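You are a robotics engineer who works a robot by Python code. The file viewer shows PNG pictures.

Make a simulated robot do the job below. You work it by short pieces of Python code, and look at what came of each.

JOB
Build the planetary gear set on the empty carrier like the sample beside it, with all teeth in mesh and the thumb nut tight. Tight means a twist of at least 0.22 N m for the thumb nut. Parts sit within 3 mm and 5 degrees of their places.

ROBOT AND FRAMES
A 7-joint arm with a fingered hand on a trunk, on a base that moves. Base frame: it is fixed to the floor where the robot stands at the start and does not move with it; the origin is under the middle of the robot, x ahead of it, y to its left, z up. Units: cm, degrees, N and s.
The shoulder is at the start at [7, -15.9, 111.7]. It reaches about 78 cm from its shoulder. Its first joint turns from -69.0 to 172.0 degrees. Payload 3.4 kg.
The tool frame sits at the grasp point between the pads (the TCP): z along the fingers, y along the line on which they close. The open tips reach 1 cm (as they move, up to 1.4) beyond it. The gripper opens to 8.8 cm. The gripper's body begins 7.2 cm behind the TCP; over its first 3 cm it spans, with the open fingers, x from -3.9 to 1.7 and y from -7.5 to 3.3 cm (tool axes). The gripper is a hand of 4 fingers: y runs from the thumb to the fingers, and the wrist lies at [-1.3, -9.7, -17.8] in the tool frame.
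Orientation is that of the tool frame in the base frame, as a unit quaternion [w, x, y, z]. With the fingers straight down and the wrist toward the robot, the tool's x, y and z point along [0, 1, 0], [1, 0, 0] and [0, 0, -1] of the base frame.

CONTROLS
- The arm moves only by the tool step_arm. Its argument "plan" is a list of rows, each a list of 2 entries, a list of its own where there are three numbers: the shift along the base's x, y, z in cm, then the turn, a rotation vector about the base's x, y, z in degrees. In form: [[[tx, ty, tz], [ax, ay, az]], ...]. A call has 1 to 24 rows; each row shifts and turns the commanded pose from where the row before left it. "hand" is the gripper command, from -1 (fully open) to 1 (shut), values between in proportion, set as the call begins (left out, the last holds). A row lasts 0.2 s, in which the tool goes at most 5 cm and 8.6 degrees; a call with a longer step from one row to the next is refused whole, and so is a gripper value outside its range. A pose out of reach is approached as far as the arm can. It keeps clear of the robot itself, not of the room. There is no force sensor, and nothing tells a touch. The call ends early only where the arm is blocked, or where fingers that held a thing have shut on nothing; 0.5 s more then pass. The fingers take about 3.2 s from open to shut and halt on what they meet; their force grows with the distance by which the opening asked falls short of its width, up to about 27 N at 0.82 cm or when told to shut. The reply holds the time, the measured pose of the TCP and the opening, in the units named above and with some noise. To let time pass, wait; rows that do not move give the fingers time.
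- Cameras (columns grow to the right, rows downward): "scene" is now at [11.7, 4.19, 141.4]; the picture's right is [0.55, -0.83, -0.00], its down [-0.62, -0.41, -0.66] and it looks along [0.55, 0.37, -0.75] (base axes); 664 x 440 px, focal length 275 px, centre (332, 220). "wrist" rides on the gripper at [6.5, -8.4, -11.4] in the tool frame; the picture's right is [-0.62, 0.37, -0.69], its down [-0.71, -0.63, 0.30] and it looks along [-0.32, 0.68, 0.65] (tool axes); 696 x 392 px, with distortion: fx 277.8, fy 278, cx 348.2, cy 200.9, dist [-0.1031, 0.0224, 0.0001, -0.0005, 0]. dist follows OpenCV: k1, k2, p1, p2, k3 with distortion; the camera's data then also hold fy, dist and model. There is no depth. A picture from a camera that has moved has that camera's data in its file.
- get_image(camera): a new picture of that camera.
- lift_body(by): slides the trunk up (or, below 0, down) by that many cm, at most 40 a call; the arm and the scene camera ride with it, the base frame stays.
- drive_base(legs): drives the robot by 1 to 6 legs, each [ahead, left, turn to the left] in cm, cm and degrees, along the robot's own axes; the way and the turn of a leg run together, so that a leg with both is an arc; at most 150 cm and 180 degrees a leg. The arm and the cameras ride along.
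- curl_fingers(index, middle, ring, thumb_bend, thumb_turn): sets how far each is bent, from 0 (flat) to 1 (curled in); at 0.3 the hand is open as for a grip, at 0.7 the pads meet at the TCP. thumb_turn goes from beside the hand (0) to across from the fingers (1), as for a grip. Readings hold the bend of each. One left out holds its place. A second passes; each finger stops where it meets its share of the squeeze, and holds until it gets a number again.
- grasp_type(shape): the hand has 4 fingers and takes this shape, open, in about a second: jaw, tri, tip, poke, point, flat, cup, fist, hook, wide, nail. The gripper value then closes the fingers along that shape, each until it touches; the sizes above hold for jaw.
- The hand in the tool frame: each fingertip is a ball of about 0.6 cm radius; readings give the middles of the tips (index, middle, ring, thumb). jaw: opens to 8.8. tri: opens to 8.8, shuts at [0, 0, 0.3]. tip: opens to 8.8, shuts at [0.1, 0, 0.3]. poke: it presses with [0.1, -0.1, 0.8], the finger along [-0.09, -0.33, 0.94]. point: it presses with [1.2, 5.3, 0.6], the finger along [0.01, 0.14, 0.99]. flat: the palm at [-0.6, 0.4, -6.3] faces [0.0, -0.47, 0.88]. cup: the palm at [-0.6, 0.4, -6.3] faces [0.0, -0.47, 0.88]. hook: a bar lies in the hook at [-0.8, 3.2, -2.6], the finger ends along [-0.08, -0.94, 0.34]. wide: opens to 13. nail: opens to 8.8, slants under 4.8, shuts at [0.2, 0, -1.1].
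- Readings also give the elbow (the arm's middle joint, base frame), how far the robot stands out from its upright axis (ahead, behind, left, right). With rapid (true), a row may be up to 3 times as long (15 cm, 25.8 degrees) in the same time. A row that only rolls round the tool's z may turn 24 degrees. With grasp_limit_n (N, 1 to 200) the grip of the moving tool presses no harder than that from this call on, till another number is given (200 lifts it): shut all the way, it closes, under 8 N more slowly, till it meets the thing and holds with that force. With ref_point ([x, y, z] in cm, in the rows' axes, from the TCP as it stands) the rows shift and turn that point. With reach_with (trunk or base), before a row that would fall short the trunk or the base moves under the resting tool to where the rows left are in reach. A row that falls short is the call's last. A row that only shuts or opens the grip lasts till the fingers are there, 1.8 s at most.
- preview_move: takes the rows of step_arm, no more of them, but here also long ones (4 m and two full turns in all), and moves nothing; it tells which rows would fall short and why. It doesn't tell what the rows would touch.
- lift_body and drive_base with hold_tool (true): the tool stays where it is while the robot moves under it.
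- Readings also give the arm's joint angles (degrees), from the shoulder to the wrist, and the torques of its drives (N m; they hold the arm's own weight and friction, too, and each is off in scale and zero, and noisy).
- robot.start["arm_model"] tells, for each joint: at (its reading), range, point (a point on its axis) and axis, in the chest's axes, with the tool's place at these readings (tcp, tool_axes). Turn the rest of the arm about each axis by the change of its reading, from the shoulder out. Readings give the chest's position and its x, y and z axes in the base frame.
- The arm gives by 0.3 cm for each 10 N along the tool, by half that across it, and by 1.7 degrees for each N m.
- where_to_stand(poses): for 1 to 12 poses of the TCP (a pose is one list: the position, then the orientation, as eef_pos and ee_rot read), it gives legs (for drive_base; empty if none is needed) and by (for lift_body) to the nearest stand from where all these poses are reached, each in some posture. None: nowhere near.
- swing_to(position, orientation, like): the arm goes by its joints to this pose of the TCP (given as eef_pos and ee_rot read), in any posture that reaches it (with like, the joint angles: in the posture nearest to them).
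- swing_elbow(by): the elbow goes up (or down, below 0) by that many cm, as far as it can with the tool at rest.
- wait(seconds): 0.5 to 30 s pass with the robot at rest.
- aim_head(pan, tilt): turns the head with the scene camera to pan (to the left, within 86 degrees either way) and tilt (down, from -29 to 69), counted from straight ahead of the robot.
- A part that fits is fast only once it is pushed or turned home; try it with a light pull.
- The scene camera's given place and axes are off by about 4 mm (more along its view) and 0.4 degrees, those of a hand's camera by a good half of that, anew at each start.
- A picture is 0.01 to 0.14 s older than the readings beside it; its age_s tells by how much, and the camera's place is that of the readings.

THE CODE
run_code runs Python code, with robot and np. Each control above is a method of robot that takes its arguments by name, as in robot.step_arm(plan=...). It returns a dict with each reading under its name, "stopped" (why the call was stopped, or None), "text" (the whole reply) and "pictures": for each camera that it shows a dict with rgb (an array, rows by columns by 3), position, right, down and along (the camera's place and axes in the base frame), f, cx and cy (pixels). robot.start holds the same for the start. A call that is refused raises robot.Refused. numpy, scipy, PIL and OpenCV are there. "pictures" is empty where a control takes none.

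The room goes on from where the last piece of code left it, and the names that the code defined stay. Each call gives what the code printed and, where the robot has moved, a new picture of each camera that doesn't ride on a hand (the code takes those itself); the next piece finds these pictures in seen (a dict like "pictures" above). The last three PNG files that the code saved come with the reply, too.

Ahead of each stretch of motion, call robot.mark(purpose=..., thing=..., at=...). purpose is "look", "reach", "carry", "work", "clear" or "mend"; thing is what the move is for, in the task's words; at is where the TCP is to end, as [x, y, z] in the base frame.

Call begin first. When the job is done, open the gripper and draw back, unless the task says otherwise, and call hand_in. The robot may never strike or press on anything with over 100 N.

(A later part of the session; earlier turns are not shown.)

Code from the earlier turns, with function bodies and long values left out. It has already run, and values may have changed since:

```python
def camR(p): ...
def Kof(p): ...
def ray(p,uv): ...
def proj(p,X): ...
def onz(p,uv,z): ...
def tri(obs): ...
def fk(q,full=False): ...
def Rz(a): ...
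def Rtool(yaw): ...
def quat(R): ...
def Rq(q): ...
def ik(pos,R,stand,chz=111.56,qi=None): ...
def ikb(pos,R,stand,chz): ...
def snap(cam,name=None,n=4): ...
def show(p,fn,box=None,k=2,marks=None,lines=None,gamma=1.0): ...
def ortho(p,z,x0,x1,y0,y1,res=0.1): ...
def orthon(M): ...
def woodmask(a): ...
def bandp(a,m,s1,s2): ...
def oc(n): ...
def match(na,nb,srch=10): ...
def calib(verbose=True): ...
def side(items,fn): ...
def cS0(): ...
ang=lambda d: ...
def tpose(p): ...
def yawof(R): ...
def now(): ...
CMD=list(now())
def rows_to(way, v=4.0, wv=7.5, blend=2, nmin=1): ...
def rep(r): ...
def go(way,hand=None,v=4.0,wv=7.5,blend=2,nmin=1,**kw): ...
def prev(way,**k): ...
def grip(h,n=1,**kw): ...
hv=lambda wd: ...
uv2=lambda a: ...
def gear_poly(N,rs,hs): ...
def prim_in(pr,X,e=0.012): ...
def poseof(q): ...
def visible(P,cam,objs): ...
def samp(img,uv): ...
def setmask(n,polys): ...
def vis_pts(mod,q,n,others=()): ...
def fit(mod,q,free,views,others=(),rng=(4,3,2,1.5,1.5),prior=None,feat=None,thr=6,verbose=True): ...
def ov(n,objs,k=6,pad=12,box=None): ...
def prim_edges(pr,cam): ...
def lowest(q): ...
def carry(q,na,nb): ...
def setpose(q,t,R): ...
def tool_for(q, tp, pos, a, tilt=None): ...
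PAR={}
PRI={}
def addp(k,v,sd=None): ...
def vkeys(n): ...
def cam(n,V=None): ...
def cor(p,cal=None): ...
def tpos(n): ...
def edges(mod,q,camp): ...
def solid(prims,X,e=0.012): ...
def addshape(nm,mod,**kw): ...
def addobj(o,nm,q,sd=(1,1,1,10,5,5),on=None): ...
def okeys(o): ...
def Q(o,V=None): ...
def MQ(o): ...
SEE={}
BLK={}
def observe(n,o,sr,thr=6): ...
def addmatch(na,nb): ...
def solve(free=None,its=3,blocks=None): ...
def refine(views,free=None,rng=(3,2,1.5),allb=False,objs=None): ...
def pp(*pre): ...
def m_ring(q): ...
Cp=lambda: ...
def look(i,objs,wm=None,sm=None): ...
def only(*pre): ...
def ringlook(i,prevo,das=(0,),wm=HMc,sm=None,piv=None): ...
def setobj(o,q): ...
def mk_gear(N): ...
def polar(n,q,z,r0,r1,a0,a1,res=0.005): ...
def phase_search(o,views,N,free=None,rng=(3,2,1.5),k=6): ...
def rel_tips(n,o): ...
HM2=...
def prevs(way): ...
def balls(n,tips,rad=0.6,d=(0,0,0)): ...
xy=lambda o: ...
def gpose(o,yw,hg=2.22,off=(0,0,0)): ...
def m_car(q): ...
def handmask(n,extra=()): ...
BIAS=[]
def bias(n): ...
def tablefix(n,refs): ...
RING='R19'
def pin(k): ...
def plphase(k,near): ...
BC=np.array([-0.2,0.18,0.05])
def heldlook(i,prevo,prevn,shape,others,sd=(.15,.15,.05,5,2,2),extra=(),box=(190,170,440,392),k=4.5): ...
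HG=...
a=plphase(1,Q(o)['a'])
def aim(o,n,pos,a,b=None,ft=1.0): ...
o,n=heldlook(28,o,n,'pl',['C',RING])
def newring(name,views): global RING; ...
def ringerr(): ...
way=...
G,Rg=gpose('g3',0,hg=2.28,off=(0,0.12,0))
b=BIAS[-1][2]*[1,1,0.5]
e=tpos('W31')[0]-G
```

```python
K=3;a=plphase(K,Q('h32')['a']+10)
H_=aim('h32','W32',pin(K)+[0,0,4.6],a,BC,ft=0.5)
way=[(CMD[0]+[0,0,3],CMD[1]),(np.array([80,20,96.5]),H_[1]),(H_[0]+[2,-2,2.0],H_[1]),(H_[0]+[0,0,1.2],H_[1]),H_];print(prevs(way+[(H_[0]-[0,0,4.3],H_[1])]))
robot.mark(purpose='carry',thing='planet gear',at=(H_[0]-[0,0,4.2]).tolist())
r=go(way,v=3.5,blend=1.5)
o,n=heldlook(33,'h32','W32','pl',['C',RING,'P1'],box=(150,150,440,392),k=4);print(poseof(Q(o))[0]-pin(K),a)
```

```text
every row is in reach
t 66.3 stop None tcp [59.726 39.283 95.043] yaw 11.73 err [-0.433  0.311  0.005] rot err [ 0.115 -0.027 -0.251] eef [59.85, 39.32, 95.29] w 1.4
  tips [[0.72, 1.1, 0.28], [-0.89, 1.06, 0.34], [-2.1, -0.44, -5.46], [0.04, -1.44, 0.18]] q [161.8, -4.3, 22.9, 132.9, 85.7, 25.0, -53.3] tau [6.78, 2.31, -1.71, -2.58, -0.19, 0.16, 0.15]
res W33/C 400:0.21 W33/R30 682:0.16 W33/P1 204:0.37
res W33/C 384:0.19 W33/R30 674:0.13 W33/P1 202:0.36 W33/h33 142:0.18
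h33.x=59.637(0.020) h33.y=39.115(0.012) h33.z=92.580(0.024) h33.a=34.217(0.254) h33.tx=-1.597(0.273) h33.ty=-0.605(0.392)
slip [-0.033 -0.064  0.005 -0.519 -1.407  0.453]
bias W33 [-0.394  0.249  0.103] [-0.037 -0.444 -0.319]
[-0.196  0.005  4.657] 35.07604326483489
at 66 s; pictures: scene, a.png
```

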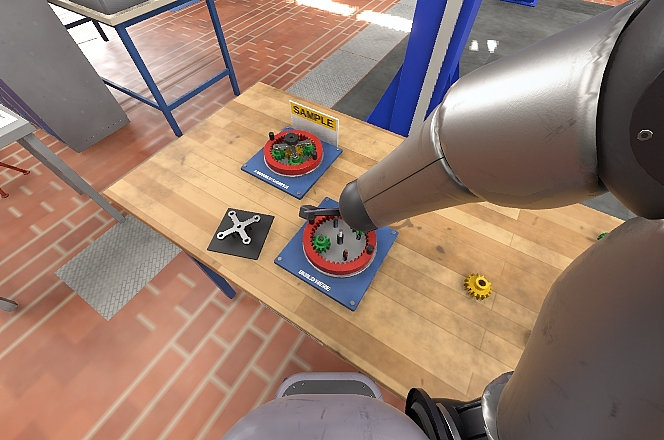

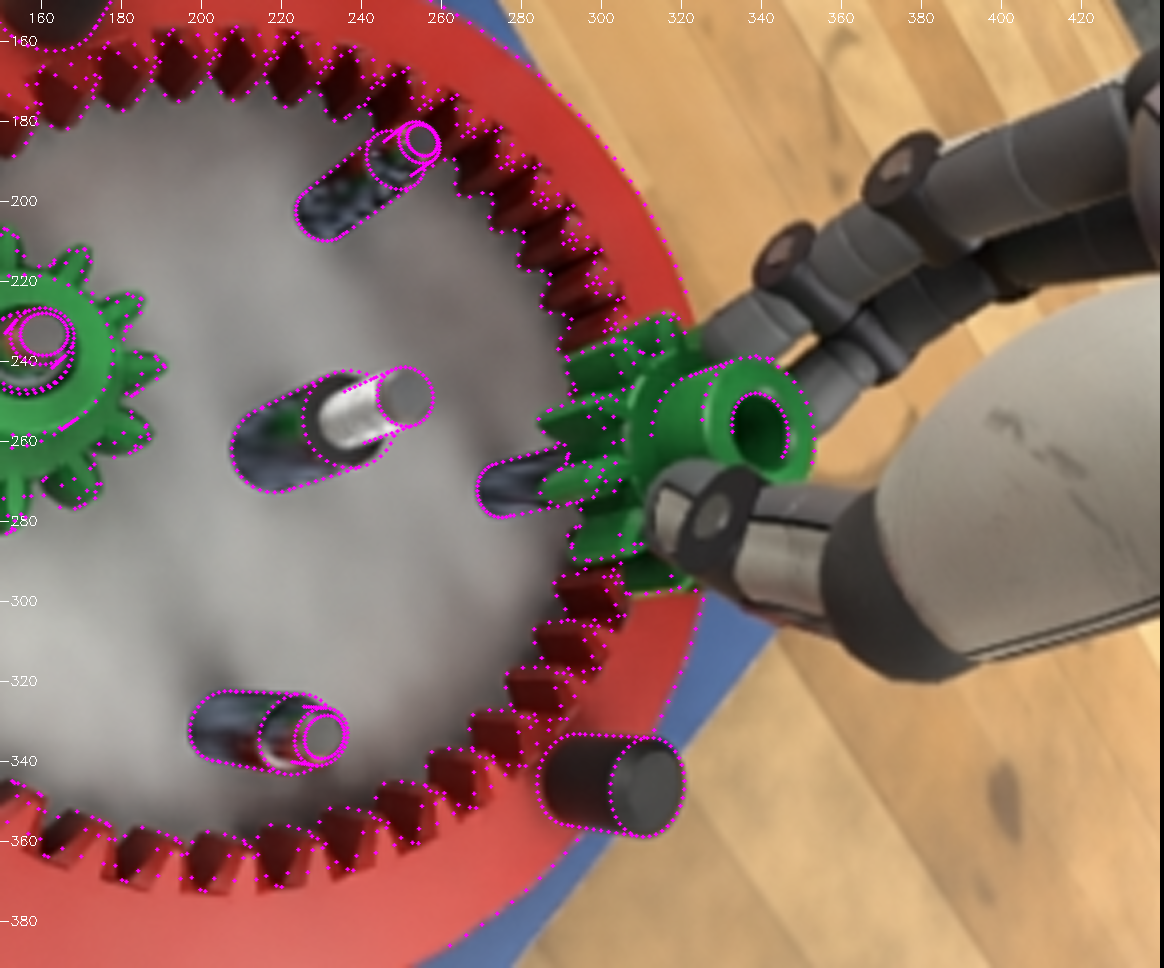

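```python
refine(['W33','S30','W30','W31','W32','W21','W22'],only('W33','P1',RING,'pl:','h33'),rng=(3,2,1.5));pp('P1.','pl:','h33.');ringerr()
a=plphase(K,Q(o)['a']);print(a)
CNT=[33]
def nxt(): CNT[0]+=1;return CNT[0]
def stage(tgt,z0,z1,a,shape,others,ft=1.0,v=0.4,wb=0.75,**kw):
    global o,n,r
    b=wb*BIAS[-1][2]+(1-wb)*BIAS[-2][2];b[2]=BIAS[-1][2][2]
    r=go([aim(o,n,tgt+[0,0,z0],a,b,ft),aim(o,n,tgt+[0,0,z1],a,b,ft)],v=v,wv=3,blend=1)
    po,pn=o,n
    o,n=heldlook(nxt(),o,n,shape,others,box=(150,150,440,392),k=4,**kw);q=Q(o);e=poseof(q)[0]-tgt;q0_=carry(Q(po),tpos(pn),tpos(n))
    ok=(r['stopped'] is None) and e[2]-z1<0.25 and np.hypot(q['tx'],q['ty'])<3.0 and np.hypot(*e[:2])<0.2
    print('>> err',e,'da %.1f'%(q['a']-a),'tilt %.1f %.1f'%(q['tx'],q['ty']),'OK' if ok else 'CHECK');return ok
OT=['C',RING,'P1']
stage(pin(K),4.15,3.25,a,'pl',OT) and stage(pin(K),3.15,2.25,a,'pl',OT,v=0.3)
```

```text
res W33/C 395:0.16 W33/R30 673:0.13 W33/P1 199:0.15 W33/h33 143:0.13 S30/C 444:0.06 S30/R30 541:0.08 S30/P1 108:0.08 W30/g3 202:0.14 W31/g3 163:0.14 W32/h32 137:0.11 W21/g2 195:0.12 W22/g2 174:0.16
P1.x=54.297(0.008) P1.y=45.398(0.004) P1.z=0.037(0.033) P1.a=27.841(0.095) P1.tx=0.000(0.000) P1.ty=0.000(0.000)
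pl:r0=1.520(0.005) pl:r2=2.038(0.003) pl:h0=0.233(0.007) pl:h1=0.256(0.004) pl:h2=0.074(0.006) pl:cb=0.151(0.007) pl:h=1.562(0.005) pl:ch=0.211(0.008) pl:r3=1.948(0.006) pl:h3=0.116(0.005) pl:h4=0.055(0.006) pl:rh=1.025(0.002) pl:hh=2.687(0.003) pl:ri=0.506(0.003)
h33.x=59.661(0.021) h33.y=39.104(0.013) h33.z=92.571(0.025) h33.a=34.485(0.248) h33.tx=-1.392(0.275) h33.ty=-0.727(0.402)
ring off [0.07  0.172] a 87.51
35.17827925022574
t 68.6 stop None tcp [60.057 39.219 93.703] yaw 12.45 err [-0.286  0.308  0.062] rot err [-0.137 -0.192 -0.235] eef [60.14, 39.17, 93.76] w 1.26
  tips [[0.67, 1.06, 0.29], [-0.89, 1.06, 0.34], [-2.1, -0.44, -5.46], [-0.09, -1.41, 0.32]] q [158.6, -3.4, 21.6, 133.1, 76.2, 24.9, -45.4] tau [6.97, 2.06, -1.38, -2.72, -0.17, 0.29, 0.14]
res W34/C 406:0.18 W34/R30 707:0.14 W34/P1 205:0.21
res W34/C 393:0.15 W34/R30 692:0.13 W34/P1 205:0.18 W34/h34 141:0.12
h34.x=59.926(0.020) h34.y=39.041(0.012) h34.z=91.115(0.024) h34.a=38.453(0.275) h34.tx=-0.235(0.284) h34.ty=-0.643(0.386)
slip [ 0.012 -0.021  0.007  3.287 -0.065 -0.651]
bias W34 [-0.274  0.205  0.037] [-0.241 -0.393 -0.253]
>> err [ 0.092 -0.069  3.191] da 3.3 tilt -0.2 -0.6 OK
t 70.2 stop None tcp [60.122 39.11  92.909] yaw 9.26 err [-0.191  0.161  0.211] rot err [-0.091 -0.01  -0.158] eef [60.13, 39.2, 92.96] w 1.22
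  tips [[0.67, 1.06, 0.29], [-0.89, 1.06, 0.34], [-2.1, -0.44, -5.46], [0.0, -1.47, 0.32]] q [156.8, -4.1, 21.7, 132.4, 77.3, 25.8, -42.8] tau [7.21, 1.34, -1.22, -2.3, -0.18, 0.54, 0.12]
res W35/C 408:0.17 W35/R30 706:0.14 W35/P1 203:0.15
res W35/C 391:0.15 W35/R30 695:0.13 W35/P1 194:0.14 W35/h35 145:0.18
h35.x=59.821(0.017) h35.y=39.123(0.013) h35.z=90.311(0.024) h35.a=33.894(0.250) h35.tx=1.665(0.280) h35.ty=1.745(0.370)
slip [-0.067  0.077 -0.004 -1.395  1.484  1.552]
bias W35 [-0.242  0.143  0.18 ] [-0.093 -0.195 -0.146]
>> err [-0.012  0.012  2.387] da -1.3 tilt 1.7 1.7 OK
at 70 s; pictures: scene, a.png
```

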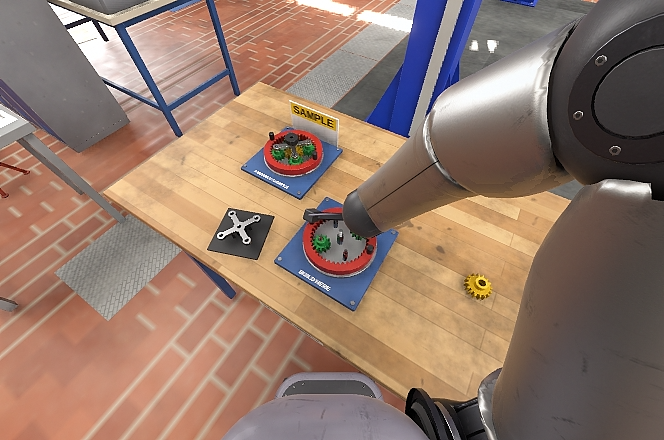

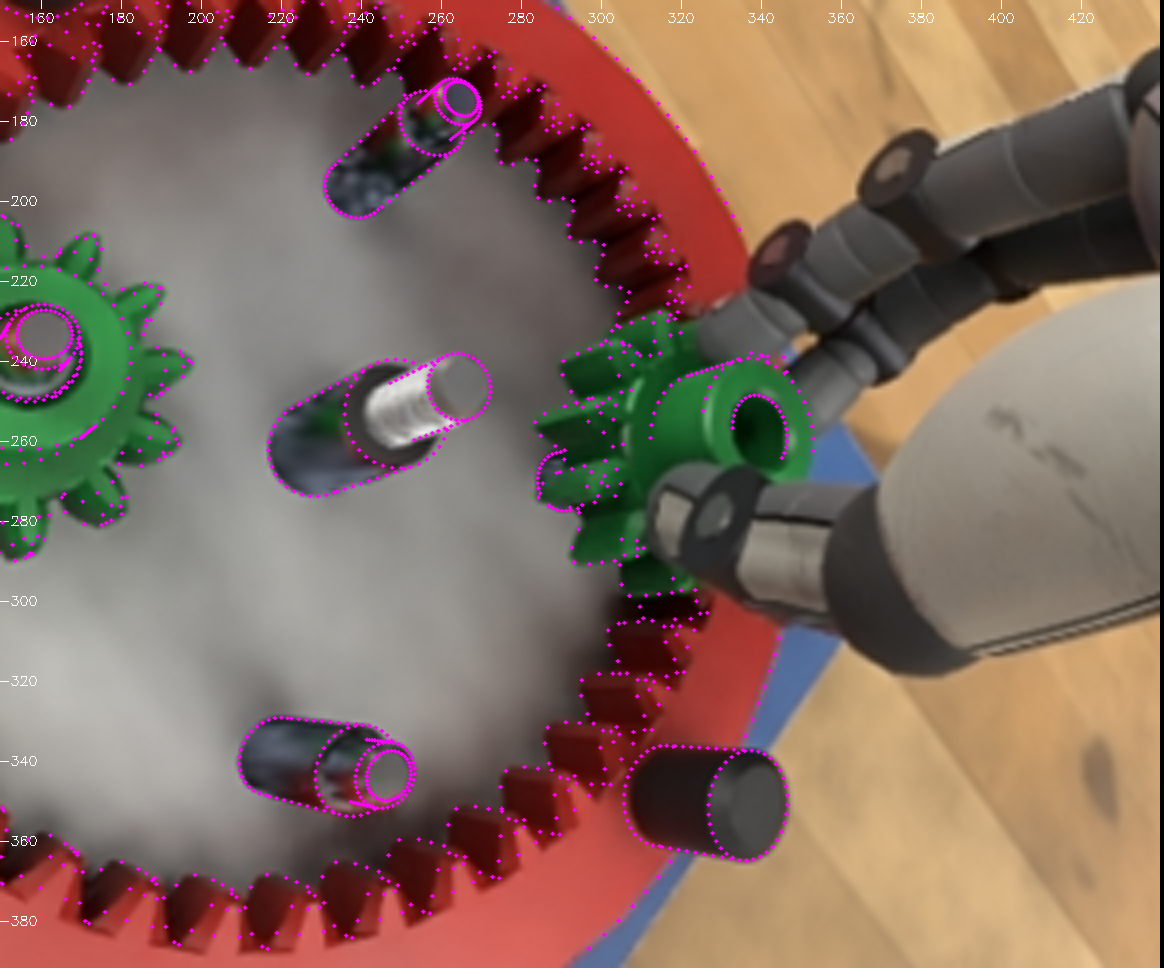

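```python
ok=stage(pin(K),2.05,1.25,a,'pl',OT,ft=0.7,v=0.3,wb=1)
newring('R36',[n]);OT=['C',RING,'P1'];refine([n],only(n,o,RING,'P1'),rng=(4,3,2,1.5));ringerr();pp('P1.')
```

```text
t 71.5 stop None tcp [60.01  39.169 91.628] yaw 10.54 err [-0.258  0.177  0.063] rot err [ 0.132  0.14  -0.147] eef [60.02, 39.08, 91.75] w 1.36
  tips [[0.82, 1.12, 0.31], [-0.89, 1.06, 0.34], [-2.1, -0.44, -5.46], [0.17, -1.42, 0.26]] q [154.3, -4.7, 22.2, 132.6, 71.7, 27.9, -38.4] tau [7.01, 2.09, -1.63, -2.56, -0.19, 0.51, 0.1]
res W36/C 450:0.44 W36/R30 743:0.23 W36/P1 199:0.57
res W36/C 405:0.37 W36/R30 692:0.23 W36/P1 181:0.52 W36/h36 139:0.14
h36.x=59.795(0.018) h36.y=39.172(0.012) h36.z=89.105(0.024) h36.a=32.838(0.249) h36.tx=-0.259(0.279) h36.ty=0.956(0.387)
slip [ 0.018  0.017  0.039 -2.531 -1.029  0.16 ]
bias W36 [-0.288  0.178  0.076] [0.167 0.06  0.04 ]
>> err [-0.039  0.062  1.182] da -2.3 tilt -0.3 1.0 OK
res W36/C 428:0.15 W36/R36 703:0.14 W36/P1 190:0.14 W36/h36 139:0.14
ring off [0.093 0.114] a 87.49
P1.x=54.289(0.006) P1.y=45.387(0.003) P1.z=0.041(0.020) P1.a=27.705(0.074) P1.tx=0.000(0.000) P1.ty=0.000(0.000)
at 72 s; pictures: scene, a.png
```

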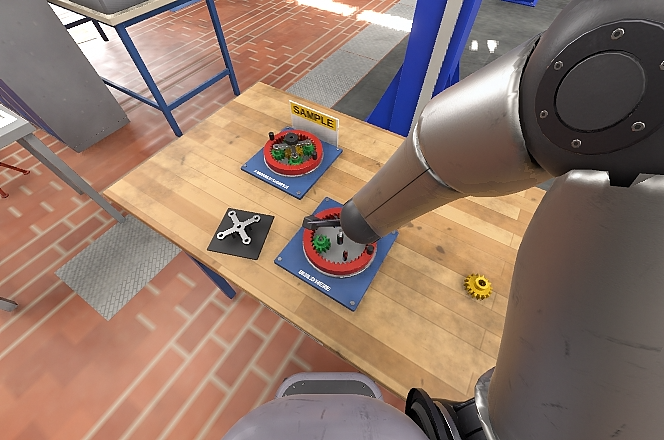

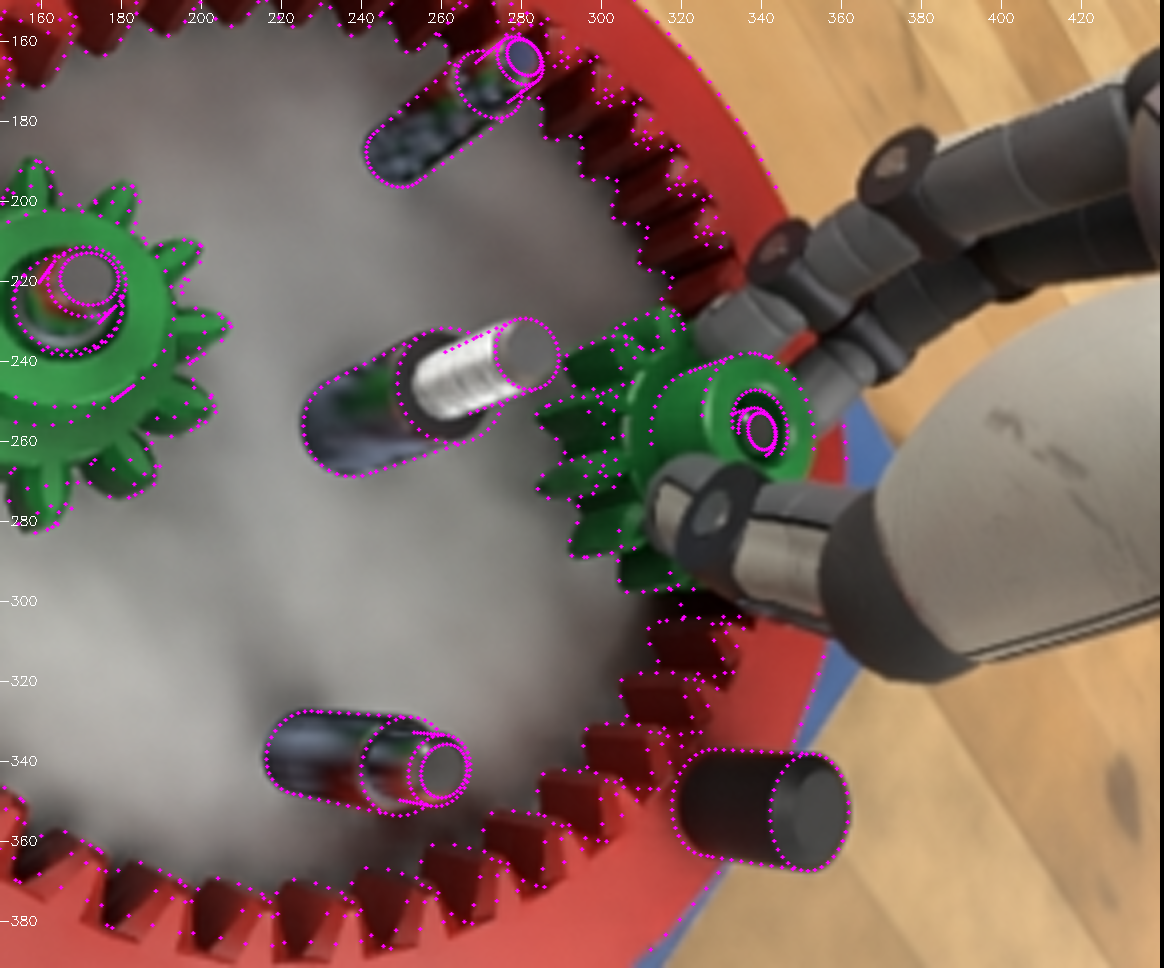

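```python
q=Q(o);tg=aim(o,n,pin(K)+[0,0,0.55],q['a']-11,ft=0.5);print(prevs([tg]))
r=go([tg],v=0.3,wv=3,blend=1)
o,n=heldlook(nxt(),o,n,'pl',OT,box=(150,150,440,392),k=4)
def upd(n,movers,rng=(5,4,3,2,1.5)):
    # ring and placed gears may have turned: older pictures of them no longer count
    for b in list(BLK):
        if b[1] in movers and b[0]!=n: BLK.pop(b);SEE[b[0]]=[x for x in SEE[b[0]] if x!=b[1]]
    for m in movers: PRI[m+'.a']=(PAR[m+'.a'],10)
    refine([n],only(n,*[x for x in SEE[n] if x!='C']),rng=rng);ringerr();pp(*[m+'.' for m in movers if m!=RING])
upd(n,[RING,'P1']);print(poseof(Q(o))[0]-pin(K))
side([ov(n,[MQ(b) for b in SEE[n]],3.5,box=(70,120,440,392))],'a.png')
```

```text
every row is in reach
t 72.9 stop None tcp [59.905 39.221 91.013] yaw -0.29 err [-0.357  0.276  0.082] rot err [ 0.046 -0.011  0.029] eef [59.96, 39.17, 91.13] w 1.24
  tips [[0.79, 0.98, 0.29], [-0.84, 1.19, 0.4], [-2.1, -0.44, -5.46], [0.02, -1.31, 0.2]] q [151.6, -5.9, 25.1, 130.2, 82.8, 35.0, -37.5] tau [7.57, 2.29, -1.26, -1.98, 0.02, 0.59, -0.01]
res W37/C 479:0.32 W37/R36 543:0.64 W37/P1 223:0.52
res W37/C 457:0.28 W37/R36 405:0.50 W37/P1 199:0.36 W37/h37 118:0.14
h37.x=59.811(0.018) h37.y=39.173(0.015) h37.z=88.496(0.025) h37.a=25.421(0.257) h37.tx=0.464(0.299) h37.ty=-0.340(0.398)
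slip [ 0.017 -0.021 -0.026  3.281  0.495 -0.689]
bias W37 [-0.315  0.185  0.124] [ 0.077 -0.076  0.165]
res W37/C 467:0.19 W37/R36 616:0.14 W37/P1 209:0.13 W37/h37 116:0.17
ring off [ 0.019 -0.012] a 86.57
P1.x=54.294(0.004) P1.y=45.398(0.003) P1.z=0.032(0.017) P1.a=27.571(0.066) P1.tx=0.000(0.000) P1.ty=0.000(0.000)
[-0.028  0.055  0.535]
at 73 s; pictures: scene, a.png
```

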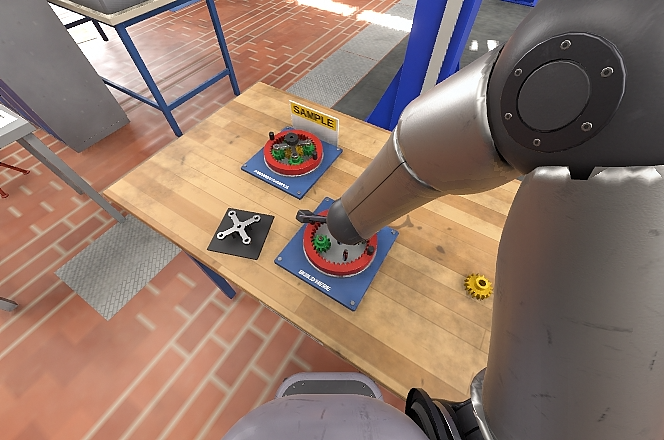

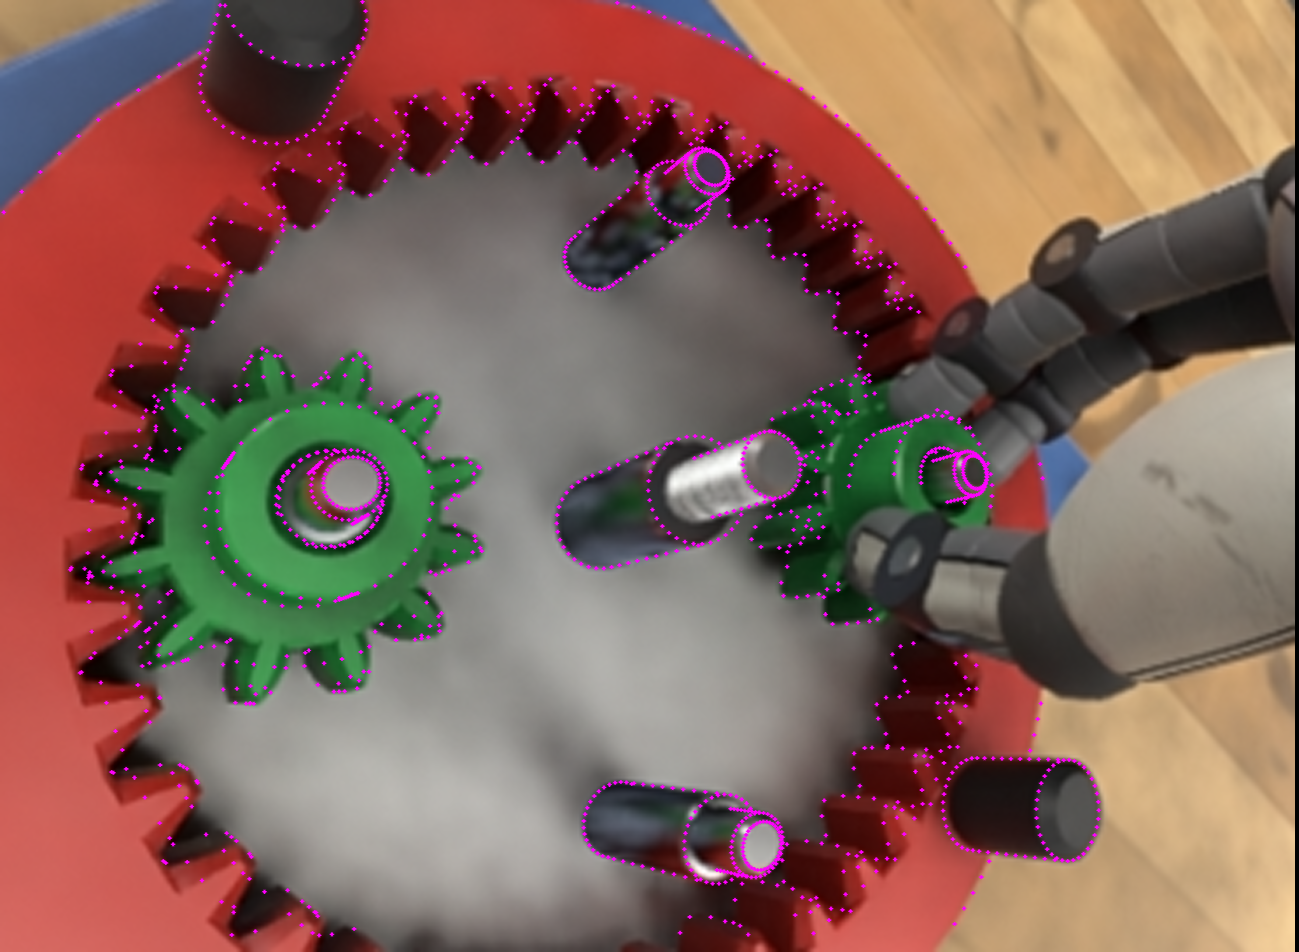

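```python
def release(name,shape,tgt,wd,others):
    global r,n
    robot.mark(purpose='clear',thing='planet gear' if shape=='pl' else 'sun gear',at=(CMD[0]+[0,0,5]).tolist())
    r=grip(hv(wd));i=nxt();n=f'W{i}'
    addobj(name,shape,dict(x=tgt[0],y=tgt[1],z=0.04,a=Q(o)['a']),(.03,.03,.3,10,None,None),'C.z')
    look(i,others+[name],HM2);SEE[f'S{i}']=[]
    refine([n],only(n),rng=(6,4,3),objs=others)
    upd(n,others[1:]+[name]);side([ov(n,[MQ(b) for b in SEE[n]],3.5,box=(100,140,440,392))],'b.png')
release('P3','pl',pin(K),3.1,OT);OT=OT+['P3']
print(Q('g4')['a'],plphase(0,30))
if PAR['P3.z']<0.2:
    G,Rg=gpose('g4',-10,hg=2.28,off=(0,0.03,0))
    way=[(CMD[0]+[0,0,4.0],CMD[1]),(np.array([70,30,96]),Rtool(-5)),(G+[-3,4,6],Rg),(G+[0.22,-0.2,3.0],Rg)]
    t=prevs(way+[(G,Rg)]);print(t)
    if t.startswith('every'):
        robot.mark(purpose='reach',thing='planet gear',at=G.tolist())
        r=go(way,v=3.8,blend=1.2)
        i=nxt();n=f'W{i}';look(i,['g4']);handmask(n);SEE[f'S{i}']=list(OT);upd(f'S{i}',OT[1:],rng=(3,2,1.5))
        tablefix(n,['W0','W30'])
        refine([n,'S1','W0'],only(n,'g4'),rng=(5,4,3,2,1.5),objs=['g4']);pp('g4.');bias(n)
        side([ov(n,[MQ('g4')],7,20),ov(f'S{i}',[MQ(b) for b in OT],7,5)],'a.png')
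```

```text
t 74.3 stop None tcp [59.936 39.097 90.94 ] yaw -0.27 err [-0.327  0.153  0.009] rot err [0.016 0.097 0.048] eef [59.89, 39.08, 90.99] w 3.03
  tips [[0.79, 2.07, 0.27], [-0.71, 2.21, 0.25], [-2.15, -0.54, -4.67], [-0.11, -2.2, 0.29]] q [151.6, -5.8, 25.1, 130.2, 82.9, 35.0, -37.5] tau [7.42, 1.62, -1.14, -2.01, -0.11, 0.35, 0.12]
res W38/C 685:0.23 W38/R36 697:0.25 W38/P1 283:0.25
res W38/C 494:0.17 W38/R36 606:0.18 W38/P1 206:0.15 W38/P3 146:0.22
ring off [ 0.019 -0.013] a 86.62
P1.x=54.294(0.004) P1.y=45.397(0.003) P1.z=0.023(0.018) P1.a=27.653(0.065) P1.tx=0.000(0.000) P1.ty=0.000(0.000)
P3.x=59.803(0.015) P3.y=39.129(0.012) P3.z=0.070(0.024) P3.a=26.345(0.192) P3.tx=0.000(0.000) P3.ty=0.000(0.000)
26.57990477726106 26.197067150138892
every row is in reach
t 78.5 stop None tcp [ 86.916 -11.227  91.346] yaw -10.07 err [-0.353  0.071 -0.196] rot err [ 0.013 -0.065 -0.068] eef [86.96, -11.13, 91.48] w 3.01
  tips [[0.77, 2.17, 0.3], [-0.71, 2.21, 0.25], [-2.15, -0.54, -4.67], [-0.11, -2.2, 0.29]] q [162.7, 65.9, -24.4, 68.5, 124.9, 26.8, -170.0] tau [4.93, -12.21, 2.13, -3.0, -0.06, -0.55, 0.16]
res S39/C 401:0.07 S39/R36 540:0.08 S39/P1 115:0.09 S39/P3 110:0.08
ring off [0.019 0.026] a 86.64
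P1.x=54.275(0.027) P1.y=45.394(0.024) P1.z=0.095(0.076) P1.a=27.449(1.223) P1.tx=0.000(0.000) P1.ty=0.000(0.000)
P3.x=59.834(0.029) P3.y=39.115(0.022) P3.z=0.028(0.070) P3.a=26.442(1.175) P3.tx=0.000(0.000) P3.ty=0.000(0.000)
res W39/g4 206:0.13 S1/g4 135:0.08 W0/g4 161:0.11
g4.x=87.048(0.007) g4.y=-11.073(0.007) g4.z=0.000(0.000) g4.a=26.777(0.152) g4.tx=0.000(0.000) g4.ty=0.000(0.000)
bias W39 [-0.352  0.123 -0.104] [ 0.083  0.029 -0.041]
at 78 s; pictures: scene, b.png, a.png
```

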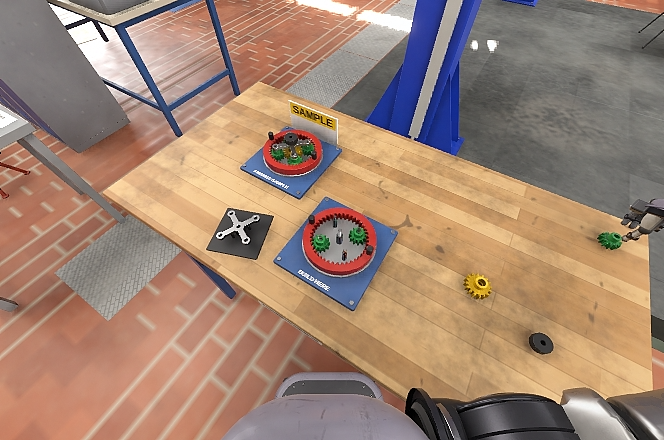

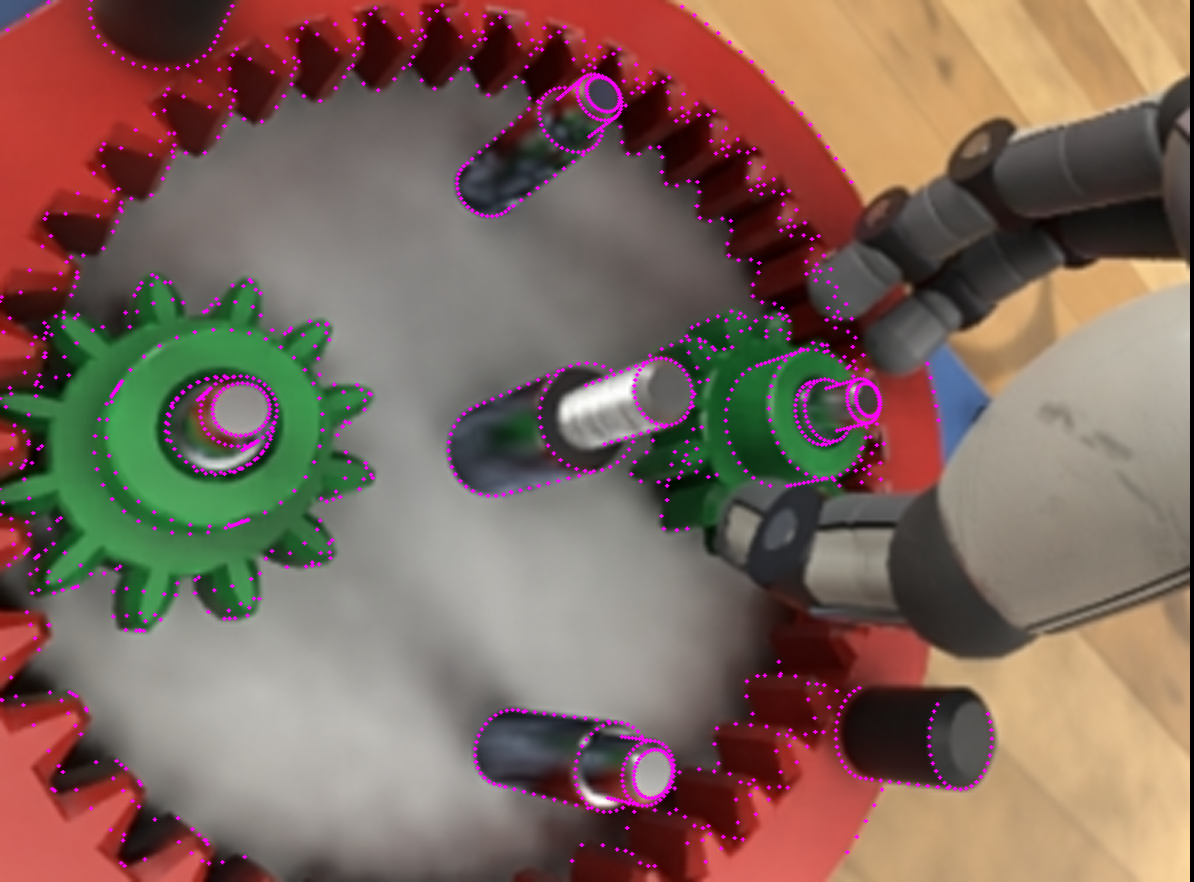

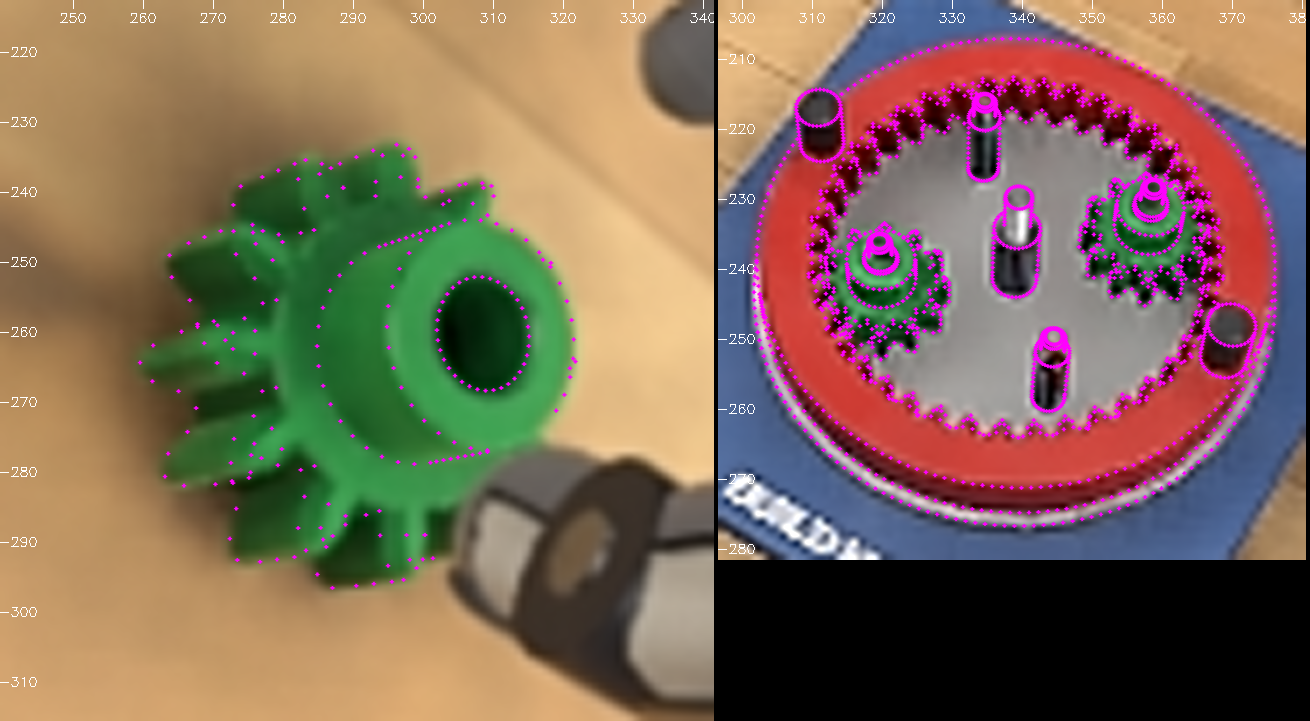

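```python
def pick(g,shape,yw,hg=2.28,lim=9,zb=0.5):
    global r,o,n
    n0=n;G,Rg=gpose(g,yw,hg=hg,off=(0,0.03,0));b=BIAS[-1][2]*[0.85,1,zb]+[0,0.03,0.02]
    r=go([(G-b,Rg)],v=1.5,blend=1.5)
    i=nxt();n1=n=f'W{i}';look(i,[g]);handmask(n);SEE[f'S{i}']=[];tablefix(n,[n0])
    refine([n],only(n),rng=(5,4,3,2,1.5));bias(n);e=tpos(n)[0]-G;print('>> at grip',e)
    if r['stopped'] or abs(e[2])>0.14 or np.hypot(*e[:2])>0.22: side([ov(n,[MQ(g)],8,25)],'b.png');return False
    r=grip(1,grasp_limit_n=lim)
    i=nxt();o=f'h{i}';n=f'W{i}';addobj(o,shape,Q(g),(.3,.3,.03,10,3,3));look(i,[o],HG);SEE[f'S{i}']=[];tablefix(n,[n0,n1])
    refine([n],only(n,o),rng=(5,4,3,2,1.5));pp(o+'.');bias(n);side([ov(n,[MQ(o)],8,25)],'b.png')
    return np.hypot(Q(o)['tx'],Q(o)['ty'])<3
if pick('g4','pl',-13):
    K=0;a=plphase(K,Q(o)['a'])
    H_=aim(o,n,pin(K)+[0,0,4.6],a,np.array([-.28,.2,.07]),ft=0.5)
    way=[(CMD[0]+[-0.3,0.5,3],CMD[1]),(np.array([80,8,95]),H_[1]),(np.array([72,30,97]),H_[1]),(H_[0]+[2,-2,2.0],H_[1]),(H_[0]+[0,0,1.2],H_[1]),H_];t=prevs(way+[(H_[0]-[0,0,4.3],H_[1])]);print(t)
    if t.startswith('every'):
        robot.mark(purpose='carry',thing='planet gear',at=(H_[0]-[0,0,4.1]).tolist())
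        r=go(way,v=3.8,blend=1.5)
        o,n=heldlook(nxt(),o,n,'pl',OT,box=(150,150,440,392),k=4);print(poseof(Q(o))[0]-pin(K),a)
```

```text
t 80.4 stop None tcp [ 87.149 -11.099  88.644] yaw -13.05 err [-0.182  0.154  0.07 ] rot err [ 0.056  0.239 -0.049] eef [87.19, -10.99, 88.68] w 3.01
  tips [[0.77, 2.17, 0.3], [-0.71, 2.21, 0.25], [-2.15, -0.54, -4.67], [-0.11, -2.2, 0.29]] q [154.4, 66.0, -21.0, 67.9, 123.1, 23.1, -163.4] tau [6.78, -12.22, 1.51, -2.67, -0.02, -0.46, 0.13]
res W40/g4 171:0.17
bias W40 [-0.194  0.219  0.078] [0.134 0.137 0.02 ]
>> at grip [0.105 0.066 0.109]
t 82.3 stop None tcp [ 87.136 -11.119  88.632] yaw -13.05 err [-0.195  0.134  0.058] rot err [ 0.06   0.251 -0.054] eef [87.17, -11.01, 88.66] w 1.38
  tips [[0.66, 1.17, 0.26], [-0.7, 1.35, 0.29], [-2.08, -0.62, -5.2], [-0.03, -1.27, 0.12]] q [154.5, 66.0, -21.1, 67.9, 123.0, 23.1, -163.4] tau [6.39, -11.28, 1.48, -2.77, -0.08, -0.58, 0.03]
res W41/h41 130:0.18
h41.x=87.101(0.014) h41.y=-11.159(0.017) h41.z=85.962(0.022) h41.a=27.774(0.279) h41.tx=0.300(0.339) h41.ty=-0.369(0.376)
bias W41 [-0.2    0.23   0.073] [0.166 0.167 0.053]
every row is in reach
t 87.5 stop None tcp [60.162 45.17  95.364] yaw -13.68 err [-0.354  0.189  0.226] rot err [-0.04   0.188 -0.087] eef [60.3, 45.09, 95.42] w 1.25
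  tips [[0.74, 0.99, 0.39], [-0.77, 1.28, 0.27], [-2.02, -0.39, -5.6], [-0.08, -1.33, 0.18]] q [150.3, -9.1, 33.5, 112.3, 114.1, 50.0, -55.2] tau [8.18, 3.68, -1.07, -2.81, -0.37, 0.16, 0.12]
res W42/C 319:0.25 W42/R36 445:0.29 W42/P1 189:0.47 W42/P3 92:0.22
res W42/C 296:0.22 W42/R36 429:0.26 W42/P1 186:0.38 W42/P3 88:0.22 W42/h42 124:0.14
h42.x=60.128(0.015) h42.y=44.925(0.018) h42.z=92.615(0.024) h42.a=28.071(0.267) h42.tx=0.728(0.332) h42.ty=-0.422(0.354)
slip [ 0.006 -0.063 -0.018  0.843  0.554 -0.306]
bias W42 [-0.351  0.141  0.182] [0.231 0.249 0.107]
[-0.068 -0.114  4.692] 27.183851011997135
at 88 s; pictures: scene, b.png, a.png
```

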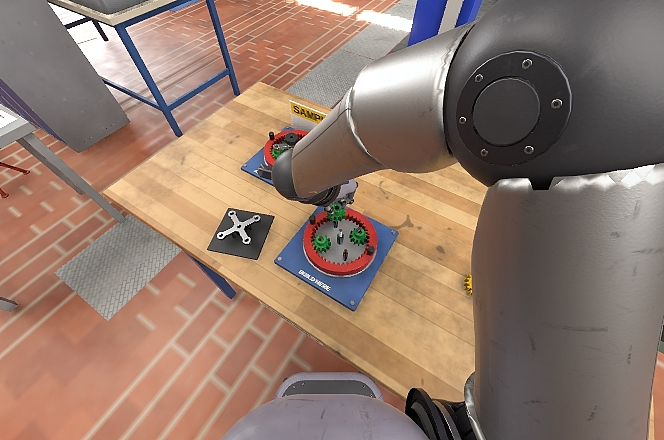

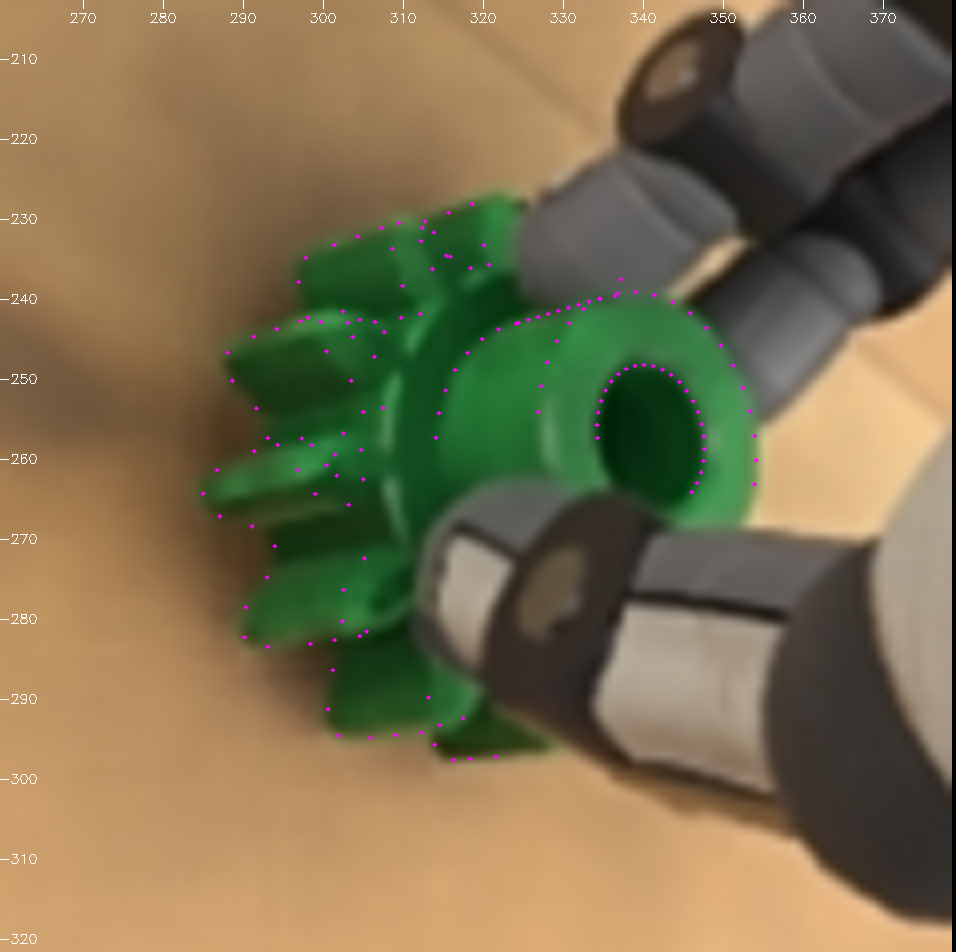

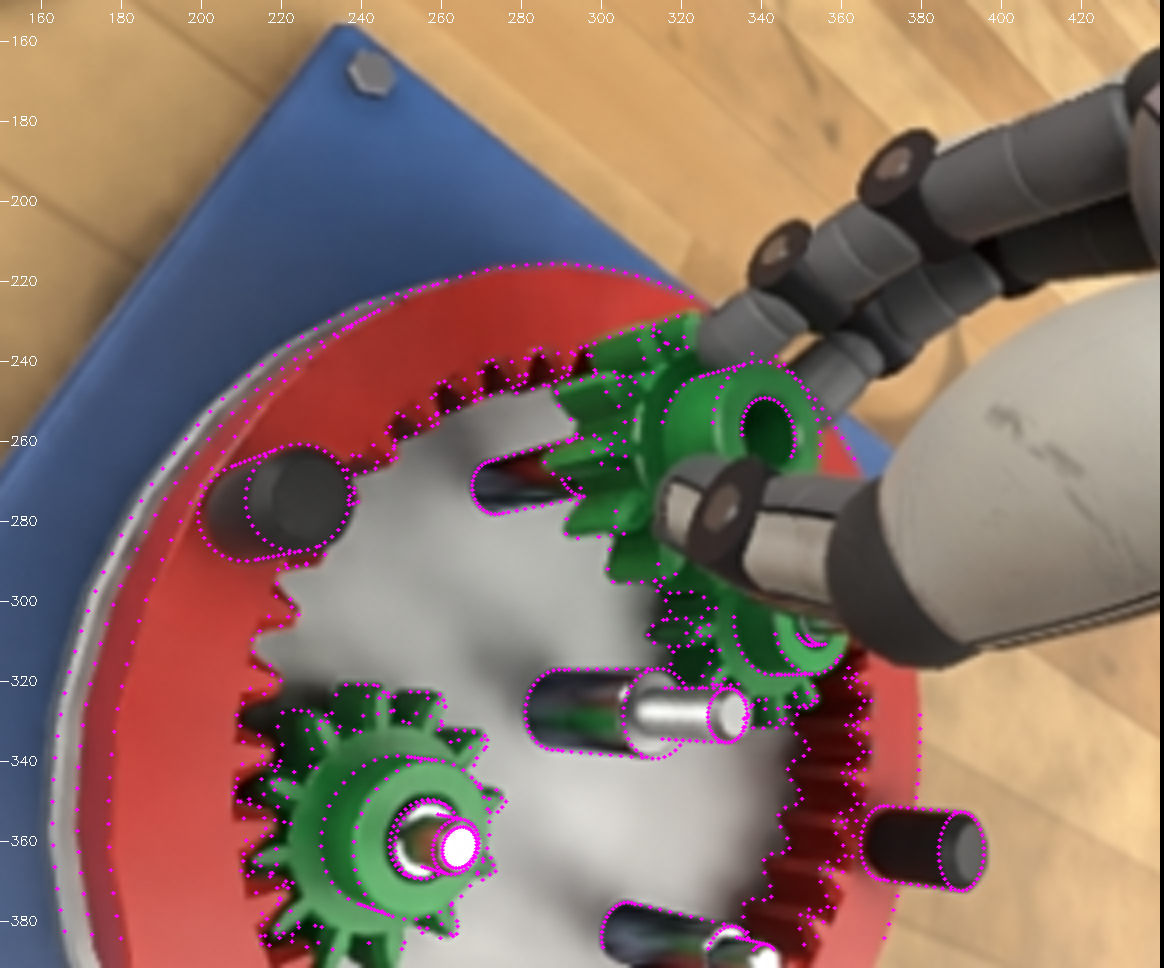

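```python
upd(n,OT[1:],rng=(3,2,1.5));BIAS.pop();bias(n);a=plphase(K,Q(o)['a']);print(a,poseof(Q(o))[0]-pin(K))
ok=stage(pin(K),4.15,3.25,a,'pl',OT,wb=0.5) and stage(pin(K),3.15,2.25,a,'pl',OT,v=0.3) and stage(pin(K),2.05,1.25,a,'pl',OT,ft=0.7,v=0.3,wb=1) and stage(pin(K),1.1,0.5,a,'pl',OT,ft=0.5,v=0.4,wb=1)
print(ok)
```

```text
res W42/C 297:0.16 W42/R36 438:0.21 W42/P1 174:0.18 W42/P3 87:0.16 W42/h42 125:0.14
ring off [ 0.003 -0.035] a 86.67
P1.x=54.295(0.005) P1.y=45.399(0.015) P1.z=0.053(0.031) P1.a=27.795(0.128) P1.tx=0.000(0.000) P1.ty=0.000(0.000)
P3.x=59.831(0.012) P3.y=39.116(0.027) P3.z=0.045(0.033) P3.a=26.387(0.332) P3.tx=0.000(0.000) P3.ty=0.000(0.000)
bias W42 [-0.358  0.125  0.14 ] [-0.025  0.127  0.058]
26.17844253715404 [-0.081 -0.129  4.663]
t 88.9 stop None tcp [60.365 45.295 93.772] yaw -15.18 err [-0.182  0.214  0.05 ] rot err [-0.131 -0.152  0.182] eef [60.3, 45.33, 93.91] w 1.26
  tips [[0.74, 0.99, 0.39], [-0.77, 1.28, 0.27], [-2.02, -0.39, -5.6], [-0.08, -1.33, 0.18]] q [146.1, -8.5, 34.4, 110.7, 111.4, 52.9, -52.1] tau [8.61, 3.76, -0.56, -2.85, -0.33, 0.19, 0.14]
res W43/C 282:0.17 W43/R36 419:0.23 W43/P1 169:0.22 W43/P3 62:0.16
res W43/C 275:0.17 W43/R36 403:0.23 W43/P1 157:0.15 W43/P3 58:0.13 W43/h43 124:0.13
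h43.x=60.250(0.013) h43.y=44.982(0.019) h43.z=91.120(0.024) h43.a=26.574(0.259) h43.tx=-0.286(0.344) h43.ty=-0.783(0.344)
slip [ 0.027 -0.021 -0.013  0.214 -0.116 -0.438]
bias W43 [-0.269  0.149  0.101] [-0.181 -0.208  0.24 ]
>> err [ 0.054 -0.056  3.197] da 0.4 tilt -0.3 -0.8 OK
t 90.3 stop None tcp [60.429 45.332 92.846] yaw -15.74 err [-0.125  0.202  0.07 ] rot err [-0.233 -0.115  0.022] eef [60.47, 45.32, 92.95] w 1.31
  tips [[0.74, 0.99, 0.39], [-0.77, 1.28, 0.27], [-2.02, -0.39, -5.6], [-0.01, -1.29, 0.19]] q [144.5, -8.8, 33.8, 110.2, 111.1, 52.2, -51.3] tau [8.93, 2.48, -1.0, -3.3, -0.37, 0.16, 0.15]
res W44/C 268:0.23 W44/R36 401:0.24 W44/P1 154:0.21 W44/P3 37:0.26
res W44/C 262:0.22 W44/R36 397:0.25 W44/P1 147:0.15 W44/P3 34:0.25 W44/h44 128:0.14
h44.x=60.209(0.013) h44.y=45.055(0.018) h44.z=90.218(0.025) h44.a=25.003(0.279) h44.tx=-0.762(0.326) h44.ty=1.037(0.354)
slip [-0.044  0.018  0.047 -1.064 -0.682  0.991]
bias W44 [-0.232  0.144  0.099] [-0.249 -0.168  0.134]
>> err [0.013 0.016 2.295] da -1.2 tilt -0.8 1.0 OK
t 91.6 stop None tcp [60.3   45.357 91.705] yaw -14.69 err [-0.203  0.267 -0.029] rot err [ 0.04  -0.046 -0.126] eef [60.3, 45.38, 92.02] w 1.32
  tips [[0.74, 0.99, 0.39], [-0.77, 1.28, 0.27], [-2.02, -0.39, -5.6], [-0.07, -1.39, 0.23]] q [144.0, -9.9, 32.9, 111.4, 108.4, 49.7, -48.4] tau [9.0, 2.46, -0.97, -3.22, -0.4, 0.27, 0.14]
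res W45/C 274:0.18 W45/R36 416:0.25 W45/P1 136:0.21 W45/P3 28:0.27
res W45/C 262:0.17 W45/R36 407:0.25 W45/P1 126:0.17 W45/P3 26:0.23 W45/h45 121:0.18
h45.x=60.184(0.013) h45.y=45.066(0.020) h45.z=89.238(0.025) h45.a=27.102(0.293) h45.tx=0.417(0.365) h45.ty=0.701(0.370)
slip [-0.038  0.002  0.022  1.011  0.399  0.26 ]
bias W45 [-0.2    0.155  0.142] [ 0.007 -0.045  0.034]
>> err [-0.012  0.027  1.315] da 0.9 tilt 0.4 0.7 OK
t 92.5 stop None tcp [60.196 45.307 91.094] yaw -15.46 err [-0.305  0.235  0.175] rot err [0.022 0.261 0.038] eef [60.41, 45.41, 91.19] w 1.32
  tips [[0.74, 0.99, 0.39], [-0.77, 1.28, 0.27], [-2.02, -0.39, -5.6], [-0.07, -1.39, 0.23]] q [142.7, -10.9, 32.4, 110.8, 108.3, 49.7, -47.0] tau [8.81, 2.69, -1.57, -2.87, -0.42, 0.41, 0.15]
res W46/C 298:0.18 W46/R36 376:0.25 W46/P1 131:0.23 W46/P3 9:0.12
res W46/C 288:0.17 W46/R36 363:0.24 W46/P1 120:0.17 W46/P3 9:0.14 W46/h46 104:0.13
h46.x=60.182(0.013) h46.y=45.061(0.022) h46.z=88.394(0.028) h46.a=26.299(0.312) h46.tx=0.626(0.368) h46.ty=0.158(0.378)
slip [ 0.019  0.018 -0.004  0.049  0.519 -0.511]
bias W46 [-0.219  0.163  0.117] [-0.079  0.275  0.108]
>> err [-0.014  0.022  0.47 ] da 0.1 tilt 0.6 0.2 OK
True
at 93 s; pictures: scene, a.png
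```

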